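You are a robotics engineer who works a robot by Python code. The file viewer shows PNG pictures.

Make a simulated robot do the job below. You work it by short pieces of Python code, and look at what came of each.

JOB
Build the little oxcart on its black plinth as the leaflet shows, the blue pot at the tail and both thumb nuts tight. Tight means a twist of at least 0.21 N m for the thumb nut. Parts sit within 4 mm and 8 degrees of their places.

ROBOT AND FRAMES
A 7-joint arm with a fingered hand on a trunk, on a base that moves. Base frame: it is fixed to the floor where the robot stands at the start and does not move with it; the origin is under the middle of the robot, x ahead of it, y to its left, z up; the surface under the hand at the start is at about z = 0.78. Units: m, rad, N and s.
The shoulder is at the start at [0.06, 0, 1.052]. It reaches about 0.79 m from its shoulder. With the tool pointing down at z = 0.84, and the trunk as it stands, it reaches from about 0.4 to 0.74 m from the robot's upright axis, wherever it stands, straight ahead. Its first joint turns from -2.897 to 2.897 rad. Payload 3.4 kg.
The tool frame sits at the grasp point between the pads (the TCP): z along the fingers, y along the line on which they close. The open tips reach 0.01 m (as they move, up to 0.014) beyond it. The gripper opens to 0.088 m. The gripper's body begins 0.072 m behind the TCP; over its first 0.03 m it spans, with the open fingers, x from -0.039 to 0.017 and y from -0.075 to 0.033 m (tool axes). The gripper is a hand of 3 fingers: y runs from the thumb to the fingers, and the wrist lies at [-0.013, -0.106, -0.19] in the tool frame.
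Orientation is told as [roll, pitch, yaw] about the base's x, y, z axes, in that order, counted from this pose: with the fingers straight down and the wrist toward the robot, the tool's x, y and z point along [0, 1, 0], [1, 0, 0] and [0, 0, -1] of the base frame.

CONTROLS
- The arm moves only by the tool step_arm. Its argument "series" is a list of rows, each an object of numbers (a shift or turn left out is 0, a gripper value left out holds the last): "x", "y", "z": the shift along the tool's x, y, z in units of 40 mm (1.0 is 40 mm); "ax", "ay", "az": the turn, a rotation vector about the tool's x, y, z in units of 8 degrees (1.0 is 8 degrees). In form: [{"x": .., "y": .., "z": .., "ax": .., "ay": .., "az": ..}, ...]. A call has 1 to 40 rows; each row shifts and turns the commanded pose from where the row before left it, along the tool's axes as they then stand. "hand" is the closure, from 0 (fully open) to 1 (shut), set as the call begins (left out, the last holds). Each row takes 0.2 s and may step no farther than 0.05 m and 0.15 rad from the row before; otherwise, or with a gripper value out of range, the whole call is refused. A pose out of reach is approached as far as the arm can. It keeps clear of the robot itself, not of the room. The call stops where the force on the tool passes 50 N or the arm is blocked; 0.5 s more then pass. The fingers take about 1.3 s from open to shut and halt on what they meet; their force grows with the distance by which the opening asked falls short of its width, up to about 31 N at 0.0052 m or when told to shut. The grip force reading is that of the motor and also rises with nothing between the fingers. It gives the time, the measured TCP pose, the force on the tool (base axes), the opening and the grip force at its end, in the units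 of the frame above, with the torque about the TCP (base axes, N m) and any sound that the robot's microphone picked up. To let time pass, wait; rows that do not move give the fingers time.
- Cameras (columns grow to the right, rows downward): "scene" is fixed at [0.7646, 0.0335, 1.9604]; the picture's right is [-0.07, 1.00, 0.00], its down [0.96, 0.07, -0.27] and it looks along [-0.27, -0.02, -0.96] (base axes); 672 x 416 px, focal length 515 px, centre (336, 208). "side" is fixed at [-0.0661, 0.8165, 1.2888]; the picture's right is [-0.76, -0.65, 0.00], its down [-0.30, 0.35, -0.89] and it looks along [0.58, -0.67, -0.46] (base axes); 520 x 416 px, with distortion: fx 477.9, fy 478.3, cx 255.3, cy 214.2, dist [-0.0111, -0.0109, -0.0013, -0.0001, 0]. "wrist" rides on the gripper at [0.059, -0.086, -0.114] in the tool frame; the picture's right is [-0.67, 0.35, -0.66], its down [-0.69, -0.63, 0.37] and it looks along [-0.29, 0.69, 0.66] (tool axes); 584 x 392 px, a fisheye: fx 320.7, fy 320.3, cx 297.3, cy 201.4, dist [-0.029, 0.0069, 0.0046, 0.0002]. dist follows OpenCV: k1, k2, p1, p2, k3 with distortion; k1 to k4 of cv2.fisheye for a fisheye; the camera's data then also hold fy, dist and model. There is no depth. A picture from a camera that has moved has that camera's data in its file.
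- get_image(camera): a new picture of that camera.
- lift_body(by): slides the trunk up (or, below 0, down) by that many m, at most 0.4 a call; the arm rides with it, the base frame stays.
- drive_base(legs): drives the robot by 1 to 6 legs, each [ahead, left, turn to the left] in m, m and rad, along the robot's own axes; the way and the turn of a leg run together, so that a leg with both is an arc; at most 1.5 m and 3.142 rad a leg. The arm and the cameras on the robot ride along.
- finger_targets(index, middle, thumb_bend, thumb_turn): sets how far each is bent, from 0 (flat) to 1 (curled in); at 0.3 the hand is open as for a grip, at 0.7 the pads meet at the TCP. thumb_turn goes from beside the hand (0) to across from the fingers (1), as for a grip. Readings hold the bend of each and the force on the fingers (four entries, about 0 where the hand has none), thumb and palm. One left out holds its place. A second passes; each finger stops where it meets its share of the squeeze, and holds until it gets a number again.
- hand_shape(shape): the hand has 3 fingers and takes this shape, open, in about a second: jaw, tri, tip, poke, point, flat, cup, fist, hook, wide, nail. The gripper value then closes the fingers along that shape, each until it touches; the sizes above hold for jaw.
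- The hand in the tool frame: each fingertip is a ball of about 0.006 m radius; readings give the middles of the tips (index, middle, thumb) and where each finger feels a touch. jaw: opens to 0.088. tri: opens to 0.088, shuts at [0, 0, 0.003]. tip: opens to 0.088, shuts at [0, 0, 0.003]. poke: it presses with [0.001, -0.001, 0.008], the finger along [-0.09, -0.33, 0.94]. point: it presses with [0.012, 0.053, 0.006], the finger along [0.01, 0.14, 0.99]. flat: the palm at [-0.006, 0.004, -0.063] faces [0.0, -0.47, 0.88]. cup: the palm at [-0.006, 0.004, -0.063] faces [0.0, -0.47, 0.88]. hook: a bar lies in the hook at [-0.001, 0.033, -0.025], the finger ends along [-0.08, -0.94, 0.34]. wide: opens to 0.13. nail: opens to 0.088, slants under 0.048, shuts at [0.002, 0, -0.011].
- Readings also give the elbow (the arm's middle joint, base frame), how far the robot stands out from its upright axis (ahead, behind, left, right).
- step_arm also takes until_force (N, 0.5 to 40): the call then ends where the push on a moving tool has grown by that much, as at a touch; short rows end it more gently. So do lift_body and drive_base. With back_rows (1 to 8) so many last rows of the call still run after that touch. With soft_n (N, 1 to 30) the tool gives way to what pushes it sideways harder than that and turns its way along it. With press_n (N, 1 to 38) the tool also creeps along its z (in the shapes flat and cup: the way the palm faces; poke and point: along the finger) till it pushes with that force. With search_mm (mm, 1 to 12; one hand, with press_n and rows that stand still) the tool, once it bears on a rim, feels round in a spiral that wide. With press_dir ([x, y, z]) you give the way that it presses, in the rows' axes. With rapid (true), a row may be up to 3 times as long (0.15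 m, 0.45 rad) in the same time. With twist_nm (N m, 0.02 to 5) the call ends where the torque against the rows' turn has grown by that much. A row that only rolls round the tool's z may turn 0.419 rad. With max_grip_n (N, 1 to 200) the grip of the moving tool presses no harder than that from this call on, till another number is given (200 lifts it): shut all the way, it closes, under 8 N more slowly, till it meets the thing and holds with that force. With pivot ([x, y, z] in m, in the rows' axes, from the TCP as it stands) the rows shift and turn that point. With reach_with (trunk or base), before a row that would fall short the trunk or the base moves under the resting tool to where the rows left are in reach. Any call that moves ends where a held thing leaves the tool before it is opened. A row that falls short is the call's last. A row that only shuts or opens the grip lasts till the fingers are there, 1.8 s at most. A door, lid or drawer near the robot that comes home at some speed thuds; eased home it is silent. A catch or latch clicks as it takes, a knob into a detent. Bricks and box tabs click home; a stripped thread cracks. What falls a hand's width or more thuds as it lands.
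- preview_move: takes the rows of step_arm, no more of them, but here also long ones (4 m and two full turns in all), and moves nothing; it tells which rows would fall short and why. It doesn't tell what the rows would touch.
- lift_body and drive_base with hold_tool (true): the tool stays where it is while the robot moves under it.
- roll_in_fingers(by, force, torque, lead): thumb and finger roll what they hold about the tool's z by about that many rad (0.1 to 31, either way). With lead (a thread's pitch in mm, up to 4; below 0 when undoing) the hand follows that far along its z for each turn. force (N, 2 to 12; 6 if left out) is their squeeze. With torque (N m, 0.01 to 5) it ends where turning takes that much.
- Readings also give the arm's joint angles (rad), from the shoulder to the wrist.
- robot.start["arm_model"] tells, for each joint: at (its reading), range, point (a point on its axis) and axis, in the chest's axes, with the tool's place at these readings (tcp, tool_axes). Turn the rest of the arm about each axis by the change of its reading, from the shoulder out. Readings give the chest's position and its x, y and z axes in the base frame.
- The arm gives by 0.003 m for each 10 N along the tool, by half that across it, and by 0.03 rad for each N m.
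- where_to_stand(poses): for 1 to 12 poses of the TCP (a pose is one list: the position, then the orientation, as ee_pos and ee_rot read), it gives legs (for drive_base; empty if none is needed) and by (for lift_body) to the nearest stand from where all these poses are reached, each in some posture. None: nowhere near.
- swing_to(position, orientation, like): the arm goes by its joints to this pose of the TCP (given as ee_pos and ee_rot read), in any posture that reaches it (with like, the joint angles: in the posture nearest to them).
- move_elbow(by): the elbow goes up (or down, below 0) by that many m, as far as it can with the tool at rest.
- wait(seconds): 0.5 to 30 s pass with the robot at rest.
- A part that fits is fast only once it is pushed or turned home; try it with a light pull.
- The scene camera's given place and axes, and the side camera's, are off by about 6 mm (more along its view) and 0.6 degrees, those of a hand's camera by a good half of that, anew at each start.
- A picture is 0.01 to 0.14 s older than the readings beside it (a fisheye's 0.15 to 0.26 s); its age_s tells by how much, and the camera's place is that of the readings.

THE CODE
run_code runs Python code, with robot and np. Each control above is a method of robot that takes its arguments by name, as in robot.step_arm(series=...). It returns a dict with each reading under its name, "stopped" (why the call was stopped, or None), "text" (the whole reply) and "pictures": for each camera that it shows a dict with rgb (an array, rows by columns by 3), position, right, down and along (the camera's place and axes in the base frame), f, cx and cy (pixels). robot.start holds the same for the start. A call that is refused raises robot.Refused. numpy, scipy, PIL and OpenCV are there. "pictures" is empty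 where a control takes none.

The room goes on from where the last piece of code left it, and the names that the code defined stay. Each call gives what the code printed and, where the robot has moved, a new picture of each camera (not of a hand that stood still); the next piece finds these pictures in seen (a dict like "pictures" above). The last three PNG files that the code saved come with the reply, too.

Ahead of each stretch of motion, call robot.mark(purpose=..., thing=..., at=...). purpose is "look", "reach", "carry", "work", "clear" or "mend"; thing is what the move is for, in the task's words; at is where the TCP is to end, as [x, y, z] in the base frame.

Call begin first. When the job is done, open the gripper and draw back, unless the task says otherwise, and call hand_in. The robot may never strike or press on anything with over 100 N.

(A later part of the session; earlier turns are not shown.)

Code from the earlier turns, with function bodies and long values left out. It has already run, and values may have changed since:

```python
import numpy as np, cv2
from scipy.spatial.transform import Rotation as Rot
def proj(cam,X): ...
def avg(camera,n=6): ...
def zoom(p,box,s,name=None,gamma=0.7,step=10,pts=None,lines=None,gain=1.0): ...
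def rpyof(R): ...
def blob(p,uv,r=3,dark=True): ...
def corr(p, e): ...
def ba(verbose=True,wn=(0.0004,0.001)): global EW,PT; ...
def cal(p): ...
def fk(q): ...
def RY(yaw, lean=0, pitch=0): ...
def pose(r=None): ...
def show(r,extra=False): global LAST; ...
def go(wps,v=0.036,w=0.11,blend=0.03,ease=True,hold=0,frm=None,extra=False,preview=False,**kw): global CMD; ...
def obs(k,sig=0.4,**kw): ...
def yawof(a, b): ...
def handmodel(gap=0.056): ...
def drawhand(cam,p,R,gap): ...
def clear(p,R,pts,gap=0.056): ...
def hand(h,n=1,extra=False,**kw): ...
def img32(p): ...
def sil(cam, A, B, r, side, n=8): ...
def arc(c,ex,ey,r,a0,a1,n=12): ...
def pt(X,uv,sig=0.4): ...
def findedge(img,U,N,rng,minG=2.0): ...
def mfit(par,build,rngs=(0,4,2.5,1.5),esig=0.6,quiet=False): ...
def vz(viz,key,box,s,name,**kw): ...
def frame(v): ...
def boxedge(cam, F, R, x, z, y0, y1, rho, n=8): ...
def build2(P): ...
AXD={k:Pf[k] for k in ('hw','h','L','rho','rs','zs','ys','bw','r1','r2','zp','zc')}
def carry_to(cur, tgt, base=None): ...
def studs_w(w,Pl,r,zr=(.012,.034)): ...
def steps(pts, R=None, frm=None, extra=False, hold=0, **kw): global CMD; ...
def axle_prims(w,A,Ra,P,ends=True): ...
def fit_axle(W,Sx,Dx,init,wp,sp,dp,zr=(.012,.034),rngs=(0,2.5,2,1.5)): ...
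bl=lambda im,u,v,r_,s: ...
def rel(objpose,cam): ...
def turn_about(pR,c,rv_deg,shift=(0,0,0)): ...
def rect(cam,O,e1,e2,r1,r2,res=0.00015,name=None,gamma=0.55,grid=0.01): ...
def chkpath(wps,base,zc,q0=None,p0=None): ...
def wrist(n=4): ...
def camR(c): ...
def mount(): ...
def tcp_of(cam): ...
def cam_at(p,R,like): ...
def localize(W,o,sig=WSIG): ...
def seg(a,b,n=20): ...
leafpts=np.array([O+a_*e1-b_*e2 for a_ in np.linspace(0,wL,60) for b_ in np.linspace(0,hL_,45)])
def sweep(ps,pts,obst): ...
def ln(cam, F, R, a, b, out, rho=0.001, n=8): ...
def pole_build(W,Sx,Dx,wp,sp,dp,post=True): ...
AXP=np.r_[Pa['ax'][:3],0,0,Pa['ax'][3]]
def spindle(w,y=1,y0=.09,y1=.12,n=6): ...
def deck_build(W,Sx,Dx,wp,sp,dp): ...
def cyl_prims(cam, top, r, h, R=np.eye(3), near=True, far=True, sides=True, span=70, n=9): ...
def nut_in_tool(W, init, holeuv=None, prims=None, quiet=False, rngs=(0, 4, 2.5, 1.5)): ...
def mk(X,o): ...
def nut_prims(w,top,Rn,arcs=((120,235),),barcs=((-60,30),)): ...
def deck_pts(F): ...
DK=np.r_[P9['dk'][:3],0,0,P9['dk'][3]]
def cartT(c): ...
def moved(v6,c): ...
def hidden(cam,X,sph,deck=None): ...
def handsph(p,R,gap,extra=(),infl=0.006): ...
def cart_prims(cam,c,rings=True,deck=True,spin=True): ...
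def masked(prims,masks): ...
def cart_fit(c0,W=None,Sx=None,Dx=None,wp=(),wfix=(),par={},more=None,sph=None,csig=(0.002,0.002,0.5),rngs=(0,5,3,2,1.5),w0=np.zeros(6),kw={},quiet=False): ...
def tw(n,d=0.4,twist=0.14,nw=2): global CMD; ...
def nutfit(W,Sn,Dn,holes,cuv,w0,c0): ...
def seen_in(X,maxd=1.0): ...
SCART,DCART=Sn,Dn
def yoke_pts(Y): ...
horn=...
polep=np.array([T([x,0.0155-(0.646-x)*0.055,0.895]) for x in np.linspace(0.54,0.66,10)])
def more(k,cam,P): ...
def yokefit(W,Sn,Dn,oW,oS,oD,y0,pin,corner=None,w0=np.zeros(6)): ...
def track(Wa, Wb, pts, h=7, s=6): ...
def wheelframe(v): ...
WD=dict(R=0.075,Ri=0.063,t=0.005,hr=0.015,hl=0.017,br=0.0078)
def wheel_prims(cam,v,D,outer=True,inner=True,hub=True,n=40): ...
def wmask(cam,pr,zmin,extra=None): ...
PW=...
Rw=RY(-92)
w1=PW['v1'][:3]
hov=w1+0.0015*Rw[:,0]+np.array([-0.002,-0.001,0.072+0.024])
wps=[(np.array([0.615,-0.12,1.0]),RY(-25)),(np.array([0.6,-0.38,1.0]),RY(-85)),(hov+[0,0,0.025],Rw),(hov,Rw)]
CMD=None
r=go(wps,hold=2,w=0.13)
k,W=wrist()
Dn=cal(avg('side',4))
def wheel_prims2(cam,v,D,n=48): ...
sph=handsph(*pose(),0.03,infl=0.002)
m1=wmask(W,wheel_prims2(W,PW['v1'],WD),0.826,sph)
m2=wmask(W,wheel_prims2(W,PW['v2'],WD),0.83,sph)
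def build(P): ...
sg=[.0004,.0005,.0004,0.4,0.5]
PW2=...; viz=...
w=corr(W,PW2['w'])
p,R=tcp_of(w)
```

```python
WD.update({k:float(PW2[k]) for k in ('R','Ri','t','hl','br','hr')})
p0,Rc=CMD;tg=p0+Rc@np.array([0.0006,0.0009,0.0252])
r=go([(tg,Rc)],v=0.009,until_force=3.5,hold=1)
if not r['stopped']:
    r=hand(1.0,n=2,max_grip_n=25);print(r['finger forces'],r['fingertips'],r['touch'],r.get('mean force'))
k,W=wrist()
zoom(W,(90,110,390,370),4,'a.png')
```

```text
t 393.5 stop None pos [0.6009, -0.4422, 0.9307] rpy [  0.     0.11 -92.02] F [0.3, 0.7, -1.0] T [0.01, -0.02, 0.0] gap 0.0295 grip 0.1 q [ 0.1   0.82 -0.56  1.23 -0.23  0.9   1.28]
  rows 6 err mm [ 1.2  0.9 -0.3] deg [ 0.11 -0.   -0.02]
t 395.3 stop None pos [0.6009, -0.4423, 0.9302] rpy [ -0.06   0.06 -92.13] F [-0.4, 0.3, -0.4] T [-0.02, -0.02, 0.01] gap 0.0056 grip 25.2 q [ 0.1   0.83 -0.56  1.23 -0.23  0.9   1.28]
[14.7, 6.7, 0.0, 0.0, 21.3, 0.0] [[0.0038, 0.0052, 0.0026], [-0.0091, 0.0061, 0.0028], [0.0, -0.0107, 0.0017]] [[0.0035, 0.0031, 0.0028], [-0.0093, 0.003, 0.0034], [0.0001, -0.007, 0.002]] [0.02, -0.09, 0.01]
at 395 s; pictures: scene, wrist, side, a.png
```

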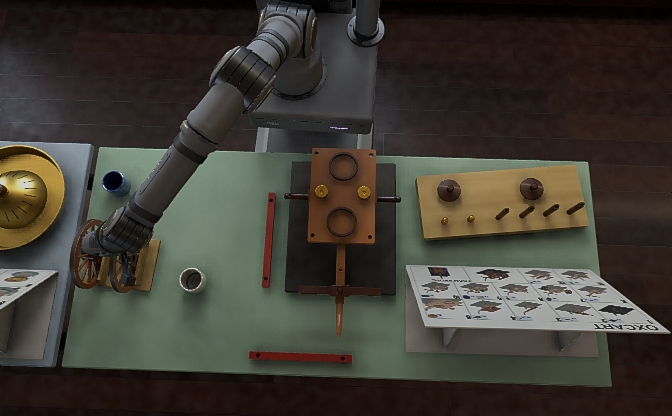

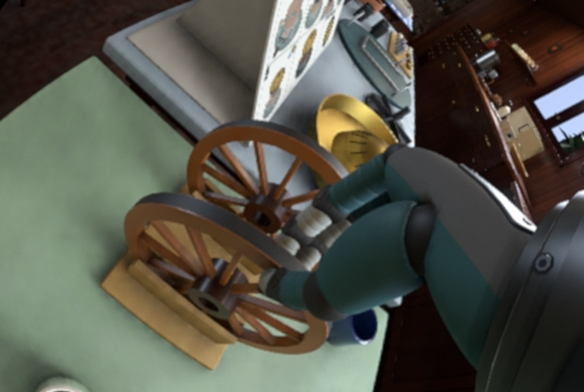

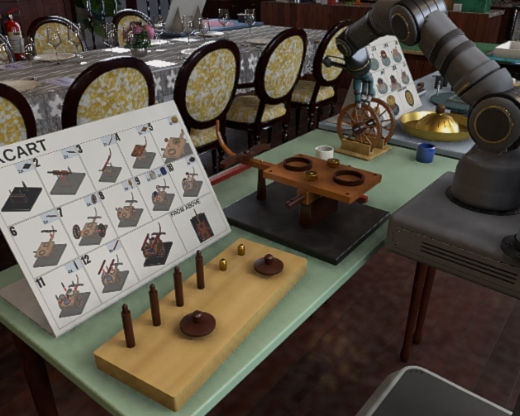

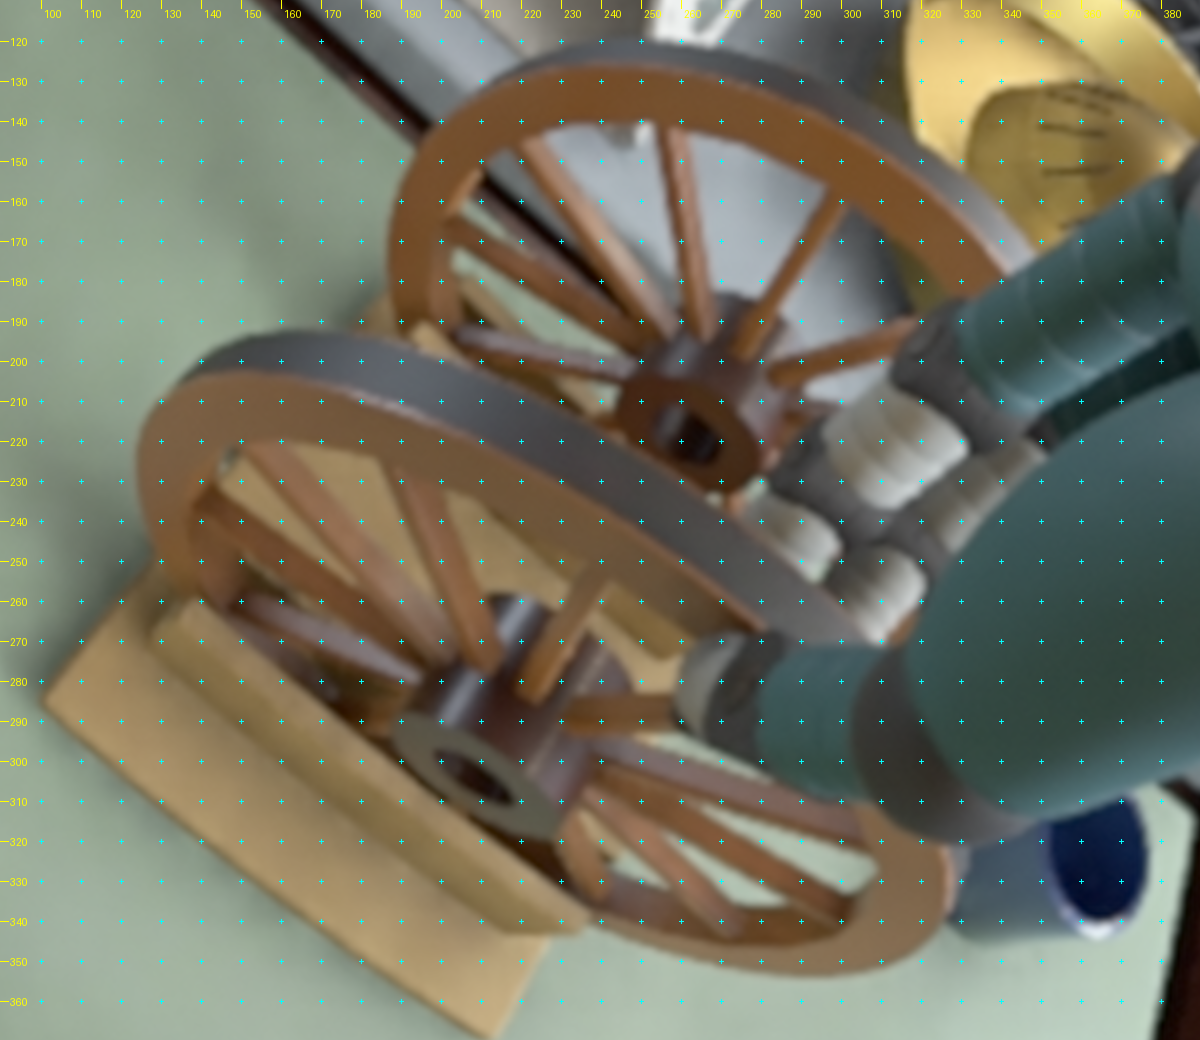

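```python
CC=np.array([-0.0064,0.0083,-0.55]);AX=moved(AXP,CC);A,Ra=frame(AX);print(AX,A(0,0.127,AXD['zs']),A(0,-0.127,AXD['zs']))
whp=np.array([(-0.0015+r_*np.cos(t),y,0.0722+r_*np.sin(t)) for t in np.linspace(0,6.28,36) for r_,y in ((0.075,0.005),(0.075,-0.005),(0.045,0),(0.016,0.0135),(0.016,-0.0135))])
Fd,Rd=frame(moved(DK,CC));T,Rz=cartT(CC)
cartp=np.vstack([[Fd(x,y,0.012) for x in np.linspace(-.105,.105,15) for y in np.linspace(-.07,.07,11)],[A(0,y,AXD['zs']) for y in np.linspace(-.127,.127,40)],horn,polep,[(0.638,0.0226+y,0.907) for y in np.linspace(-.085,.085,10)]])
boardp=np.array([PT['bd1']+s*(PT['bd2']-PT['bd1'])+t*(PT['bd4']-PT['bd1'])+[0,0,0.002] for s in np.linspace(0,1,12) for t in np.linspace(0,1,25)])
c2,a2,b2,n2_=wheelframe(PW2['v2']);wh2p=np.array([c2+r_*(np.cos(t)*a2+np.sin(t)*b2) for t in np.linspace(0,6.28,36) for r_ in (0.075,0.045)])
YW=AX[5]+90;RL=RY(YW);hubL=A(0,0.1485,AXD['zs']);tg=hubL-RL@np.array([-0.0015,-0.0008,0.0722])-[0.0003,0.002,0.0005];print(tg)
p0,Rc=CMD
wps=[(p0+[0,0,0.075],Rc),(np.array([0.56,-0.33,1.05]),RY(-55)),(np.array([0.50,-0.15,1.10]),RY(5)),(np.array([0.445,0.06,1.105]),RY(70)),(tg+[0,0.006,0.15],RL),(tg+[0,0.005,0.04],RL),(tg,RL)]
ps=go(wps,preview=True,w=0.14,v=0.04,blend=0.03)
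o=sweep(ps,whp,dict(cart=cartp,board=boardp,leaf=leafpts,wh2=wh2p,pot=np.array([[0.631,-0.307,0.827]])))
for k_,v_ in o.items(): print(k_,v_)
print([clear(p,R,leafpts,0.01)[0] for p,R in ps[-12:]]);print(np.round([q[0] for q in ps[:5]],4))
```

```text
[0.4336 0.0112 0.8613 0.     0.     2.3138] [0.4285 0.1381 0.8761] [ 0.4388 -0.1157  0.8761]
[0.4258 0.1583 0.9478]
30 every row is in reach
fingertips at the last pose, as now bent (base frame): [[0.423, 0.164, 0.944], [0.436, 0.166, 0.944], [0.428, 0.148, 0.945]]
cart [330, 331, 324, 309, 291, 261, 232, 205, 183, 158, 133, 112, 95, 80, 66, 53, 43, 39, 39, 40, 40, 41, 41, 41, 62, 55, 23, 24, 8, 16]
board [638, 640, 634, 613, 585, 555, 525, 495, 467, 440, 415, 392, 370, 351, 331, 310, 290, 271, 253, 236, 221, 206, 189, 168, 151, 120, 82, 46, 27, 25]
leaf [597, 598, 586, 557, 524, 491, 459, 430, 402, 377, 355, 336, 318, 304, 292, 280, 271, 262, 252, 241, 226, 208, 188, 167, 157, 145, 125, 106, 90, 82]
wh2 [66, 64, 77, 98, 115, 133, 151, 169, 187, 207, 227, 248, 270, 294, 320, 345, 372, 401, 431, 462, 495, 529, 566, 610, 656, 681, 677, 674, 670, 668]
pot [129, 132, 124, 103, 90, 86, 92, 104, 120, 137, 155, 172, 189, 205, 221, 237, 254, 275, 296, 320, 346, 373, 405, 444, 485, 506, 497, 491, 485, 482]
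[np.float64(293.3), np.float64(281.2), np.float64(269.7), np.float64(261.2), np.float64(254.6), np.float64(249.5), np.float64(250.1), np.float64(241.4), np.float64(221.8), np.float64(202.1), np.float64(186.4), np.float64(178.7)]
[[ 0.5997 -0.4431  0.9468]
 [ 0.5997 -0.4431  0.9784]
 [ 0.5948 -0.4292  1.0112]
 [ 0.5863 -0.4049  1.0208]
 [ 0.5778 -0.3807  1.0303]]
at 395 s; pictures: scene, wrist, side
```

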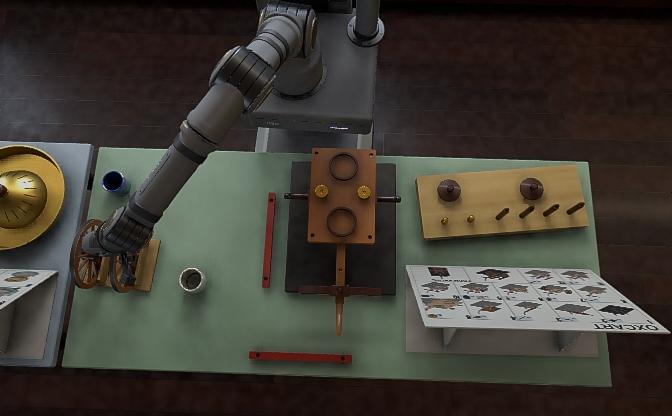

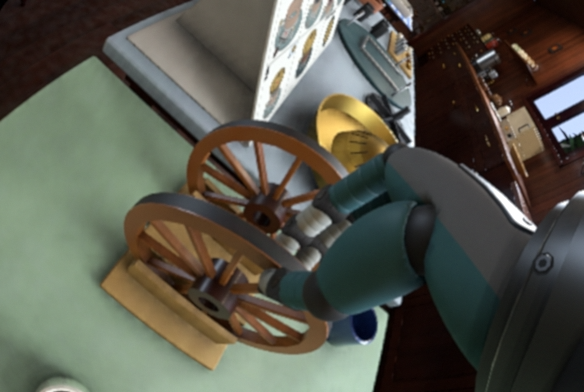

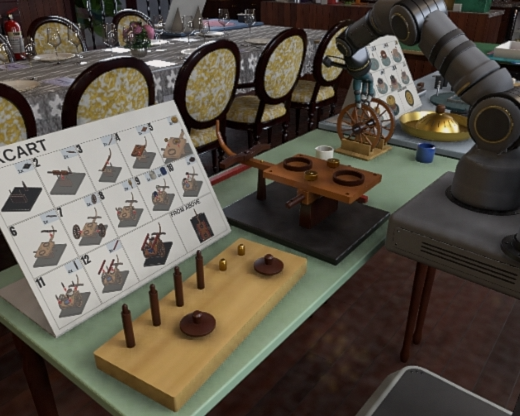

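```python
robot.mark(purpose='carry',thing='wheel',at=[0.428,0.10,0.948])
r=go([(p0+[0,0,0.055],Rc)],v=0.012,hold=1)
k,W=wrist();Sn=cal(avg('scene',4));Dn=cal(avg('side',4))
def inhand_to_v(p,R,h):
    # h: centre (tool), axis tilts about tool z and tool x (deg)
    n=R@Rot.from_euler('zx',h[3:5],degrees=True).as_matrix()@np.array([0,1.,0])
    return np.r_[p+R@h[:3],np.degrees(np.arctan2(n[1],n[0])),np.degrees(np.arcsin(n[2]))]
def wheel_in_hand(W,h0,extra=None,rngs=(8,5,3,2,1.5)):
    p,R=tcp_of(W);sph=handsph(p,R,0.006,infl=0.001)
    m=wmask(W,wheel_prims2(W,inhand_to_v(p,R,h0),WD),0,sph)
    P,viz=mfit(dict(h=(np.array(h0),[.002,.002,.002,4,4])),lambda P:[('W',W,masked(wheel_prims2(W,inhand_to_v(p,R,P['h']),WD),m))],rngs=rngs)
    return P['h'],viz
H0=np.array([-0.0015,-0.0008,0.0722,0,0])
h,viz=wheel_in_hand(W,H0);vz(viz,'W',(90,150,390,390),4,'a.png')
```

```text
t 397.1 stop None pos [0.6011, -0.4426, 0.9855] rpy [  0.     0.11 -92.02] F [-0.5, -0.7, -1.9] T [-0.04, -0.01, -0.03] gap 0.0042 grip 25.6 q [ 0.11  0.76 -0.57  1.15 -0.22  1.03  1.21]
  rows 8 err mm [ 1.4  0.5 -0.5] deg [ 0.11 -0.   -0.02]
W [0.03, 0.03, -0.11, -0.09]
  h [-0.0035 -0.0031  0.0705  0.0563  1.0522] +- [0.0001 0.0001 0.0003 0.0897 0.0892]
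at 397 s; pictures: scene, wrist, side, a.png
```

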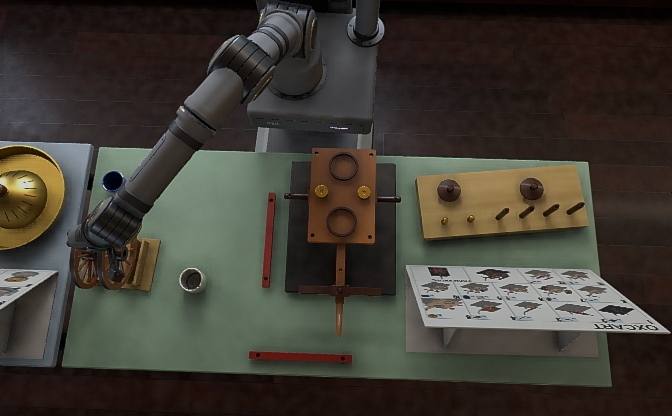

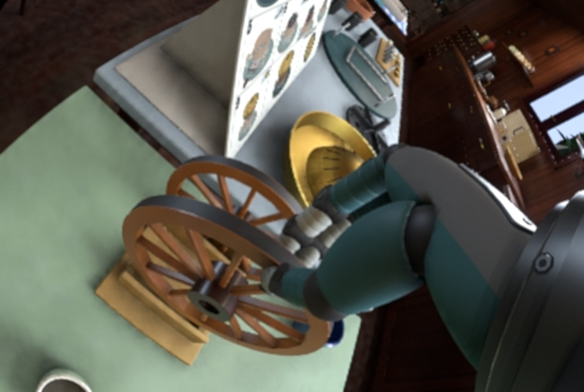

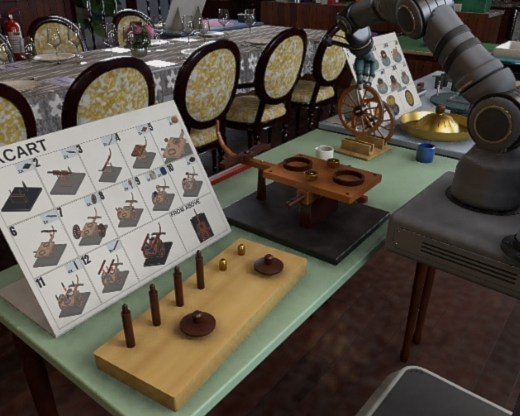

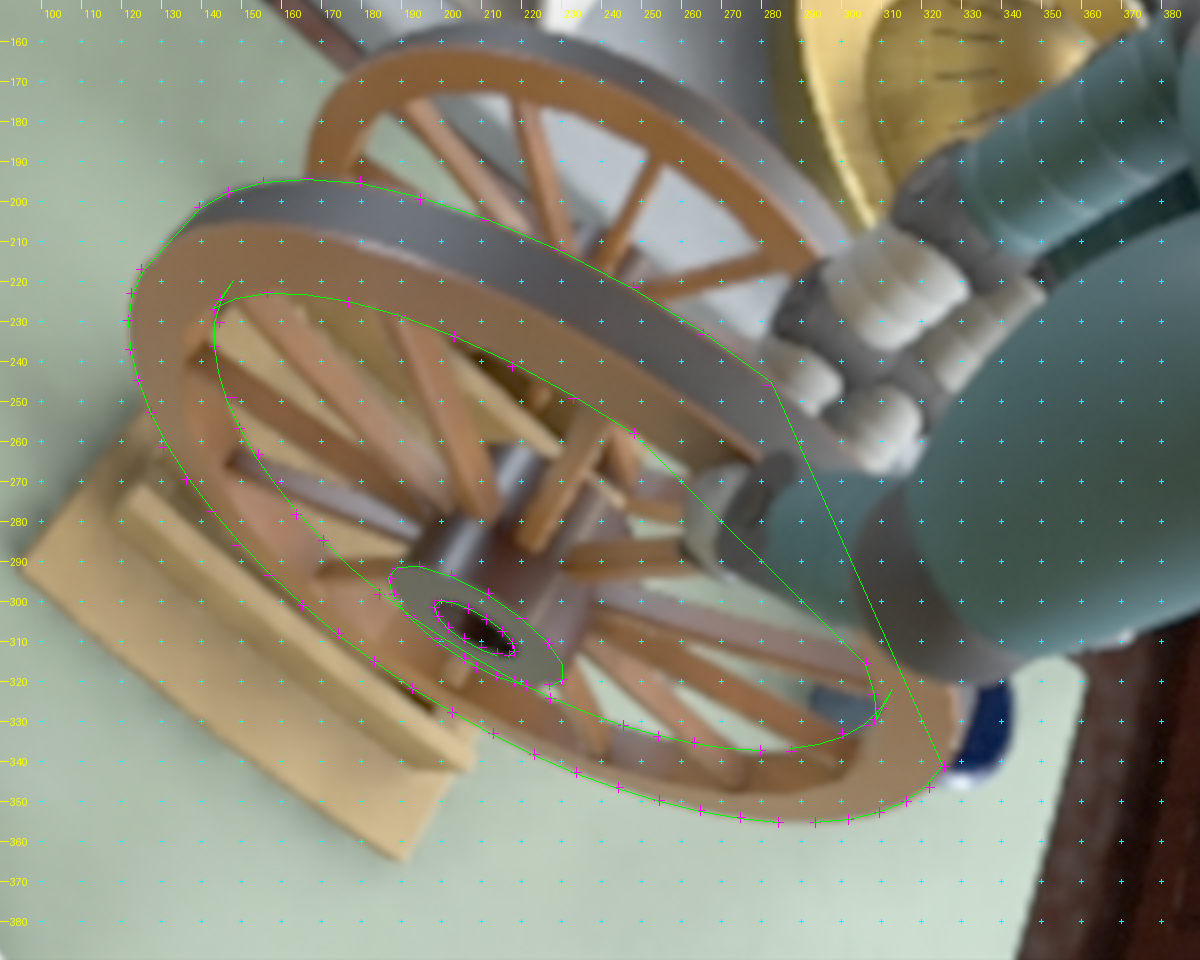

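```python
H1=h.copy()
def tool_for_wheel(h,centre,heading,rise=0.0,lean=0.0):
    # tool pose that puts the held wheel's centre/axis there
    Rh=Rot.from_euler('zx',h[3:5],degrees=True).as_matrix();R=RY(heading,lean,0)@Rot.from_euler('x',-rise,degrees=True).as_matrix()@Rh.T
    return np.array(centre)-R@h[:3],R
tg,RL=tool_for_wheel(H1,A(0,0.150,AXD['zs']),YW);print(inhand_to_v(tg,RL,H1));tg=tg-[0.0003,0.002,0.0005]
p0,Rc=CMD
wps=[(p0+[0,0,0.03],Rc),(np.array([0.56,-0.33,1.055]),RY(-55)),(np.array([0.50,-0.15,1.10]),RY(5)),(np.array([0.445,0.06,1.105]),RY(70)),(tg+[0,0.008,0.15],RL),(tg+[0,0.007,0.04],RL),(tg,RL)]
r=go(wps,w=0.13,v=0.034,blend=0.025,hold=3)
k,W=wrist();Sn=cal(avg('scene',4));Dn=cal(avg('side',4))
zoom(W,(40,120,400,392),3.2,'a.png',gamma=0.55);zoom(Dn,(225,150,345,270),9,'b.png',gamma=0.55);zoom(Sn,(355,150,445,245),11,'c.png')
```

```text
[ 0.4276  0.161   0.8761 92.3138 -0.    ]
t 404.2 stop None pos [0.4252, 0.1613, 0.9457] rpy [ 0.23 -0.74 91.9 ] F [1.0, 0.2, -2.1] T [0.02, -0.02, 0.01] gap 0.0037 grip 24.5 q [-1.03  0.23 -0.55  2.03  1.    0.86 -1.76]
  rows 35 err mm [ 1.4  0.6 -0.4] deg [-0.32  0.22 -0.46]
at 404 s; pictures: scene, wrist, side, a.png, b.png, c.png
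```

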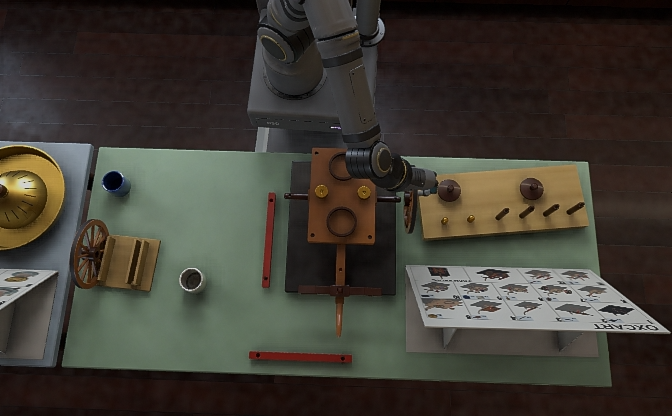

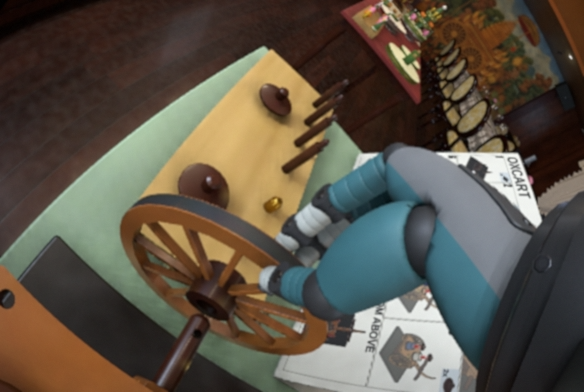

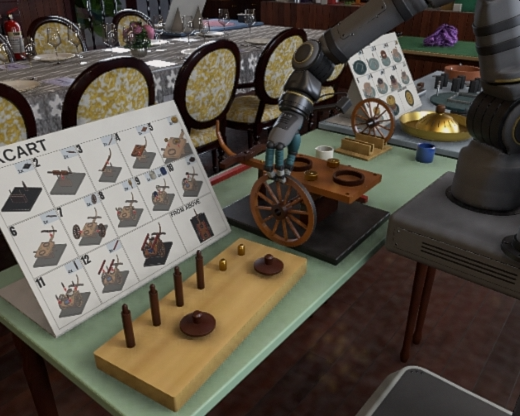

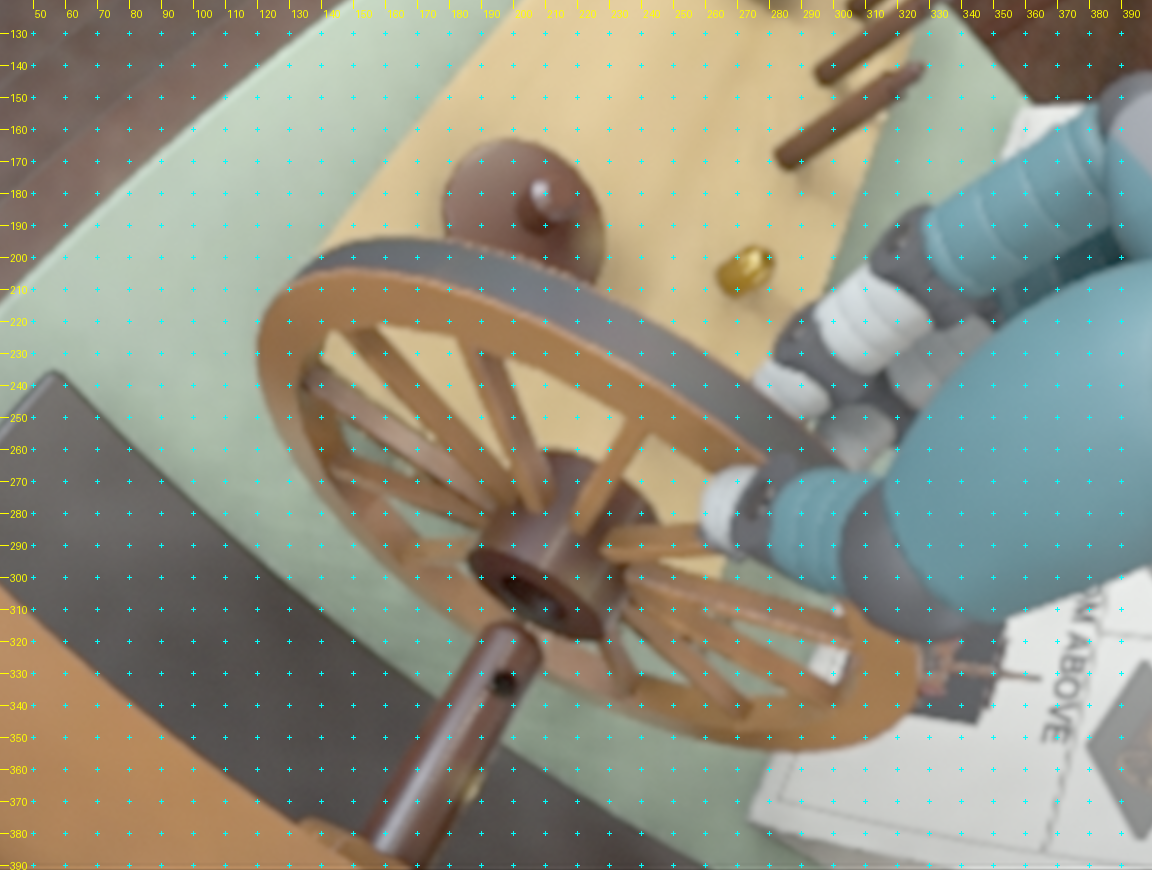

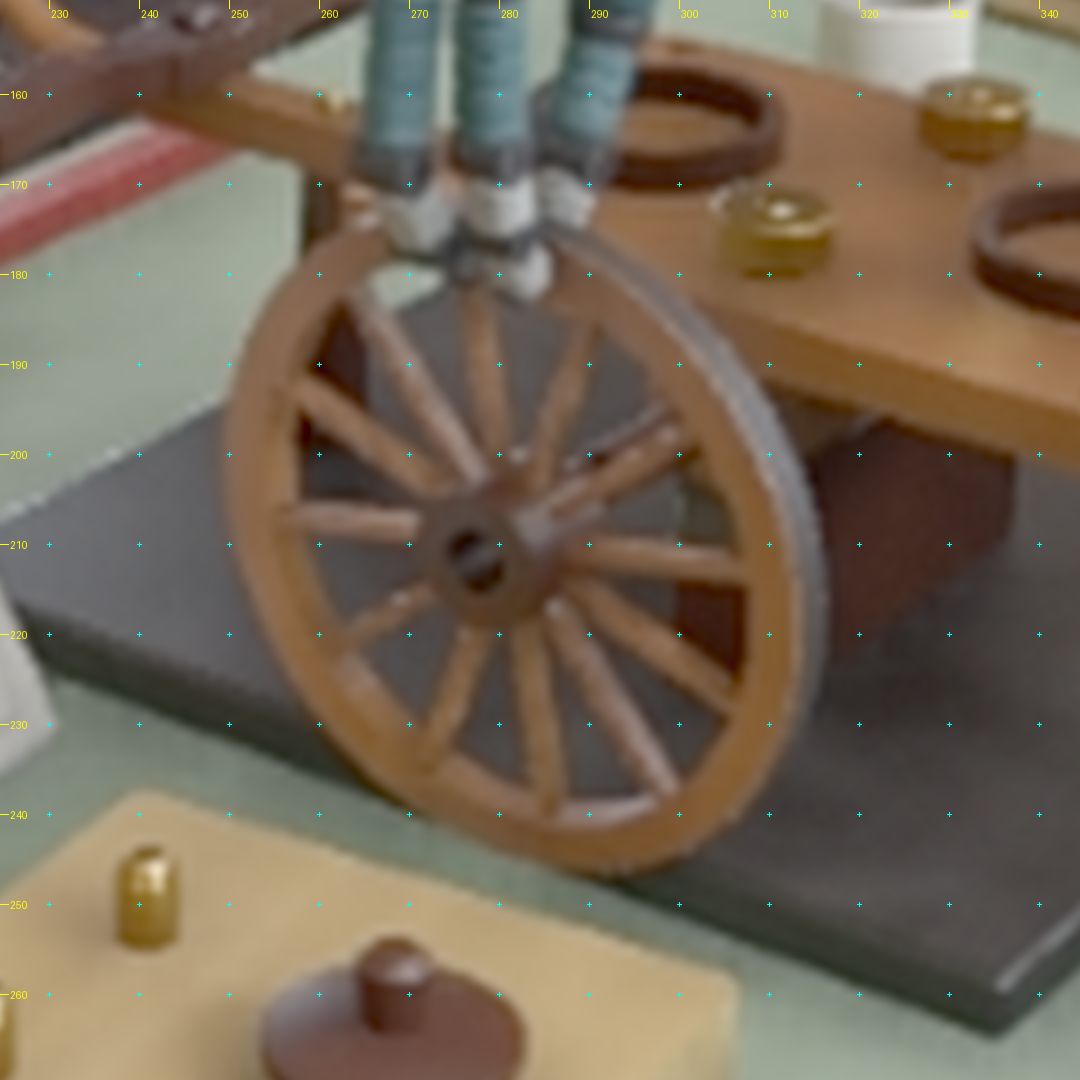

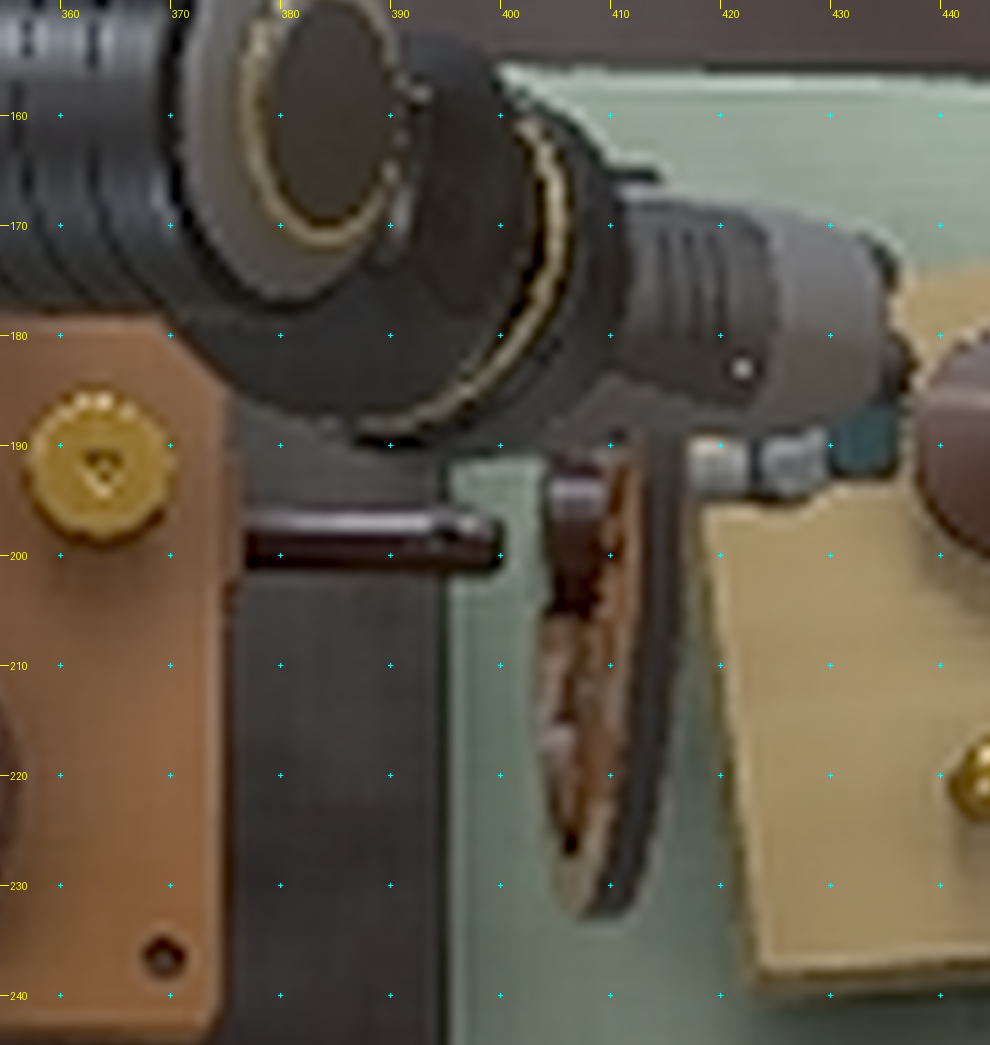

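```python
zoom(DCART,(278,185,312,215),30,'b.png',gamma=0.45,lines=[proj(DCART,p[1]) for p in [sil(DCART,A(0,.08,AXD['zs']),A(0,.127,AXD['zs']),AXD['rs'],s,6) for s in (1,-1)]],pts=proj(DCART,np.array([A(0,.127,AXD['zs']),A(0,.1151,AXD['zs']+.0065)])))
zoom(W,(150,270,250,392),9,'a.png',gamma=0.45)
print(blob(W,(196.5,332.5),5),blob(Dn,(277.2,211.8),4))
```

```text
(np.float64(197.37), np.float64(333.31)) (np.float64(277.25), np.float64(211.95))
at 404 s; pictures: b.png, a.png
```

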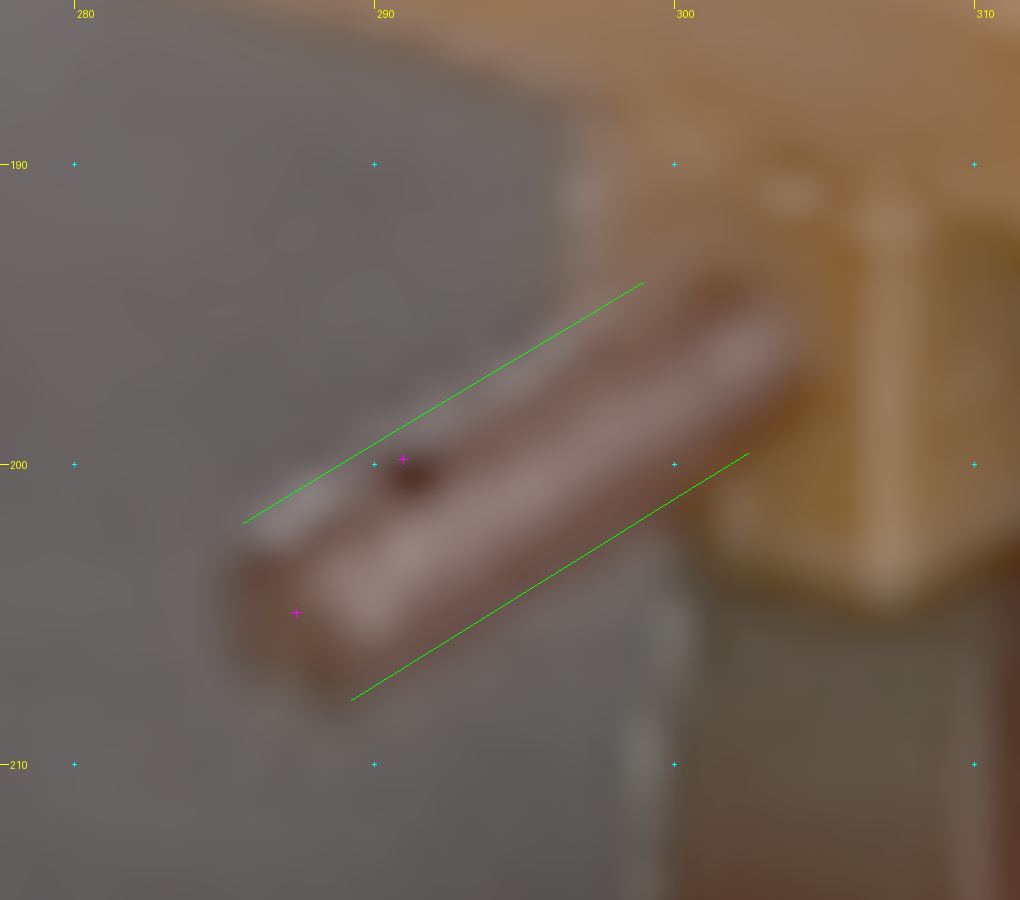

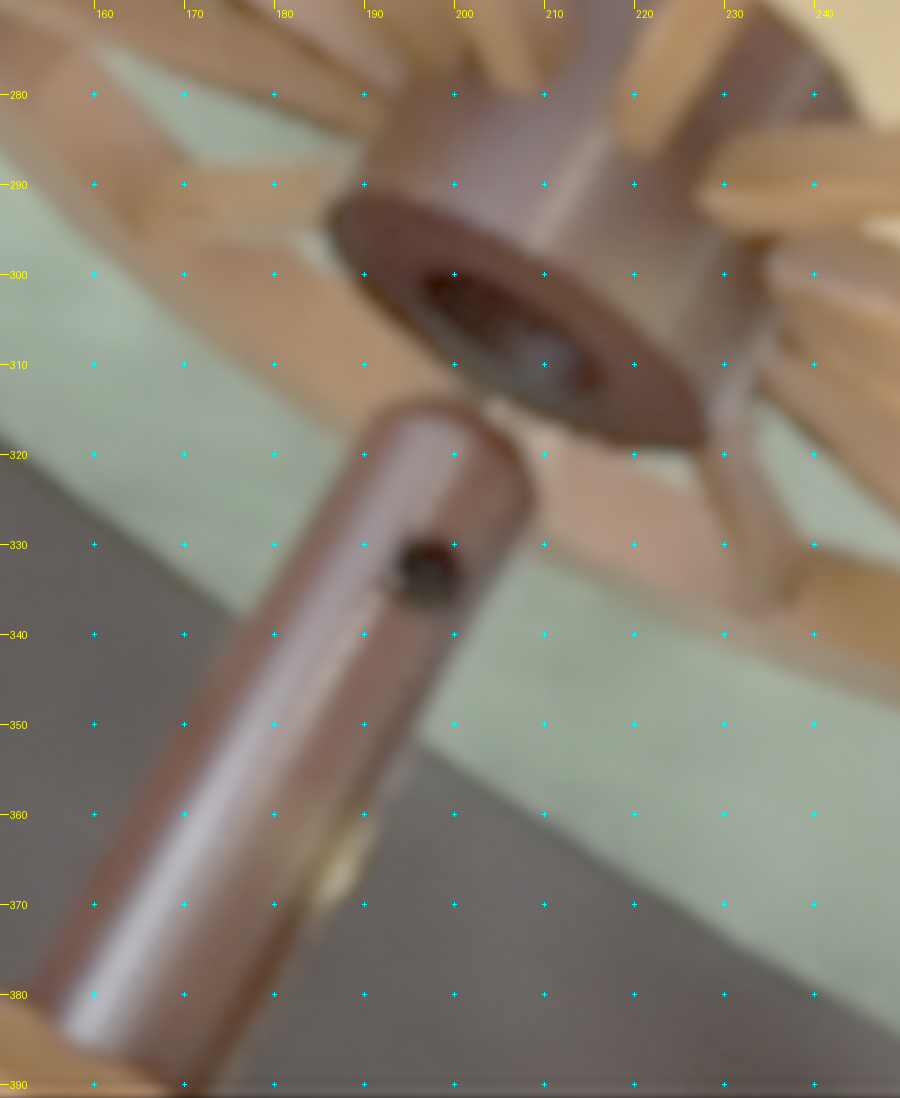

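```python
def wheel_spindle_fit(W,Sn,Dn,h0,side,hole_w,dref,sref,c0,w0=np.zeros(6),y0=.082,y1=.121,wfix=(),dwheel=True,sp0=np.zeros(3),spsig=(0.001,0.001,0.001),swheel=True):
    p,R=tcp_of(corr(W,w0));v0=inhand_to_v(p,R,h0);sphW=handsph(p,R,0.006,infl=0.001);sphX=handsph(p,R,0.006,infl=0.004)
    A0,_=frame(moved(AXP,c0));spn=np.array([A0(0,side*y,AXD['zs']) for y in np.linspace(.075,.127,14)])
    sphW=(np.vstack([sphW[0],spn]),np.r_[sphW[1],[0.008]*14])
    dk=moved(DK,c0)
    mW=[~hidden(corr(W,w0),q[1],sphW,dk) for q in wheel_prims2(corr(W,w0),v0,WD)]
    mD=[~hidden(Dn,q[1],sphX,dk) for q in wheel_prims2(Dn,v0,WD)];mS=[~hidden(Sn,q[1],sphX,dk) for q in wheel_prims2(Sn,v0,WD)];mS[1][:]=False;mS[2][:]=False;mS[3][:]=False
    def more(k,cam,P):
        v=P['v'];A,Ra=frame(moved(AXP,P['c']));S_=lambda y,z=0:A(0,side*y,AXD['zs']+z)+P['sp']
        if k=='W':
            o=masked(wheel_prims2(cam,v,WD),mW)+[sil(cam,S_(y0),S_(y1),P['rs'],s,10) for s in (1,-1)]
            if hole_w is not None: o.append(pt(S_(.1151,.0063),hole_w,0.7))
            return o
        if k=='D': return (masked(wheel_prims2(cam,v,WD),mD) if dwheel else [])+[pt(S_(y,z),uv,s) for y,z,uv,s in dref]
        if k=='S': return (masked(wheel_prims2(cam,v,WD),mS) if swheel else [])+[pt(S_(y,z),uv,s) for y,z,uv,s in sref]
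    P,viz=cart_fit(c0,W,Sn,Dn,[],wfix,par=dict(v=(v0,[.002,.002,.002,2,2]),sp=(np.array(sp0),list(spsig)),rs=(AXD['rs'],0.0001)),more=more,csig=(0.0003,0.0003,0.15),w0=w0,kw=dict(spin=False),rngs=(0,4,3,2,1.5))
    A,Ra=frame(moved(AXP,P['c']));c,a,b,n=wheelframe(P['v']);n=n*np.sign(n@Ra[:,1])
    loc=lambda X:np.round(Ra.T@(X-P['sp']-A(0,0,AXD['zs']))*1000,1)
    print('hub inner face',loc(c-side*WD['hl']*n),'outer',loc(c+side*WD['hl']*n),'axis yaw err',round(float(np.degrees(np.arctan2(-(n@Ra[:,0]),n@Ra[:,1]))),2),'rise(+y)',round(float(np.degrees(np.arcsin(n[2]))),2))
    P['h']=P['R'].T@(c-P['p']);print('centre in tool',P['h']);return P,viz
print(blob(Sn,(395,197.7),2))
drefL=[(.127,0,(287.2,205.7),0.5),(.1151,.0063,(291.3,200.4),0.4),(.0744,0,(302,196.2),0.6)]
srefL=[(.127,0,(400.3,198.7),0.4),(.085,0,(380.3,198.4),0.5)]
P20,viz=wheel_spindle_fit(W,Sn,Dn,H1,1,(197.3,333.3),drefL,srefL,CC,wfix=[(PT['leaf'],(274,376.5),1.5),(PT['pin2t'],(278,200),2.0),(PT['bd4'],(270,49),1.5)])
vz(viz,'W',(0,120,400,392),2.9,'a.png',gamma=0.55);vz(viz,'D',(225,150,345,270),9,'b.png',gamma=0.55);vz(viz,'S',(355,150,445,245),11,'c.png')
```

```text
(np.float64(395.51), np.float64(198.79))
W [0.21, -0.29, 0.13, -0.57, [-0.5, -1.1], [0.8, 0.4], [1.5, -0.7], 0.03, 0.16, 0.17, -0.33, -0.12, 0.05, [-0.9, 0.0]]
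S [-0.02, 0.26, 0.15, -0.07, 0.13, 0.17, 0.34, -0.5, -0.73, -0.76, -0.24, [-0.3, 0.1], [0.5, -0.1]]
D [-0.73, -0.29, -0.89, 0.04, -0.71, 0.06, 0.04, -0.09, -0.24, -0.05, 0.06, -0.01, [0.3, -0.3], [-0.3, 0.0], [0.2, 0.1]]
  c [-0.0064  0.008  -0.3501] +- [0.0002 0.0001 0.0763]
  v [ 0.4259  0.1606  0.8755 91.9171 -0.5374] +- [0.0002 0.0001 0.0002 0.1123 0.1161]
  sp [-0.0005  0.0013 -0.0004] +- [0.0003 0.0004 0.0005]
  rs 0.0067 +- 0.0001
  w [ 0.     -0.0022  0.0004 -0.0041 -0.0019  0.0023] +- [0.0004 0.0005 0.0003 0.0016 0.002  0.0019]
tcp [0.4242 0.1639 0.9452] [ 0.32 -0.5  91.7 ] vs cmd [ 0.5  3.2 -1. ] vs read [-1.   2.6 -0.5]
hub inner face [ -0.9 135.4  -0.1] outer [ -0.6 161.8  -0.3] axis yaw err -0.6 rise(+y) -0.54
centre in tool [-0.002  -0.0039  0.0696]
at 404 s; pictures: a.png, b.png, c.png
```

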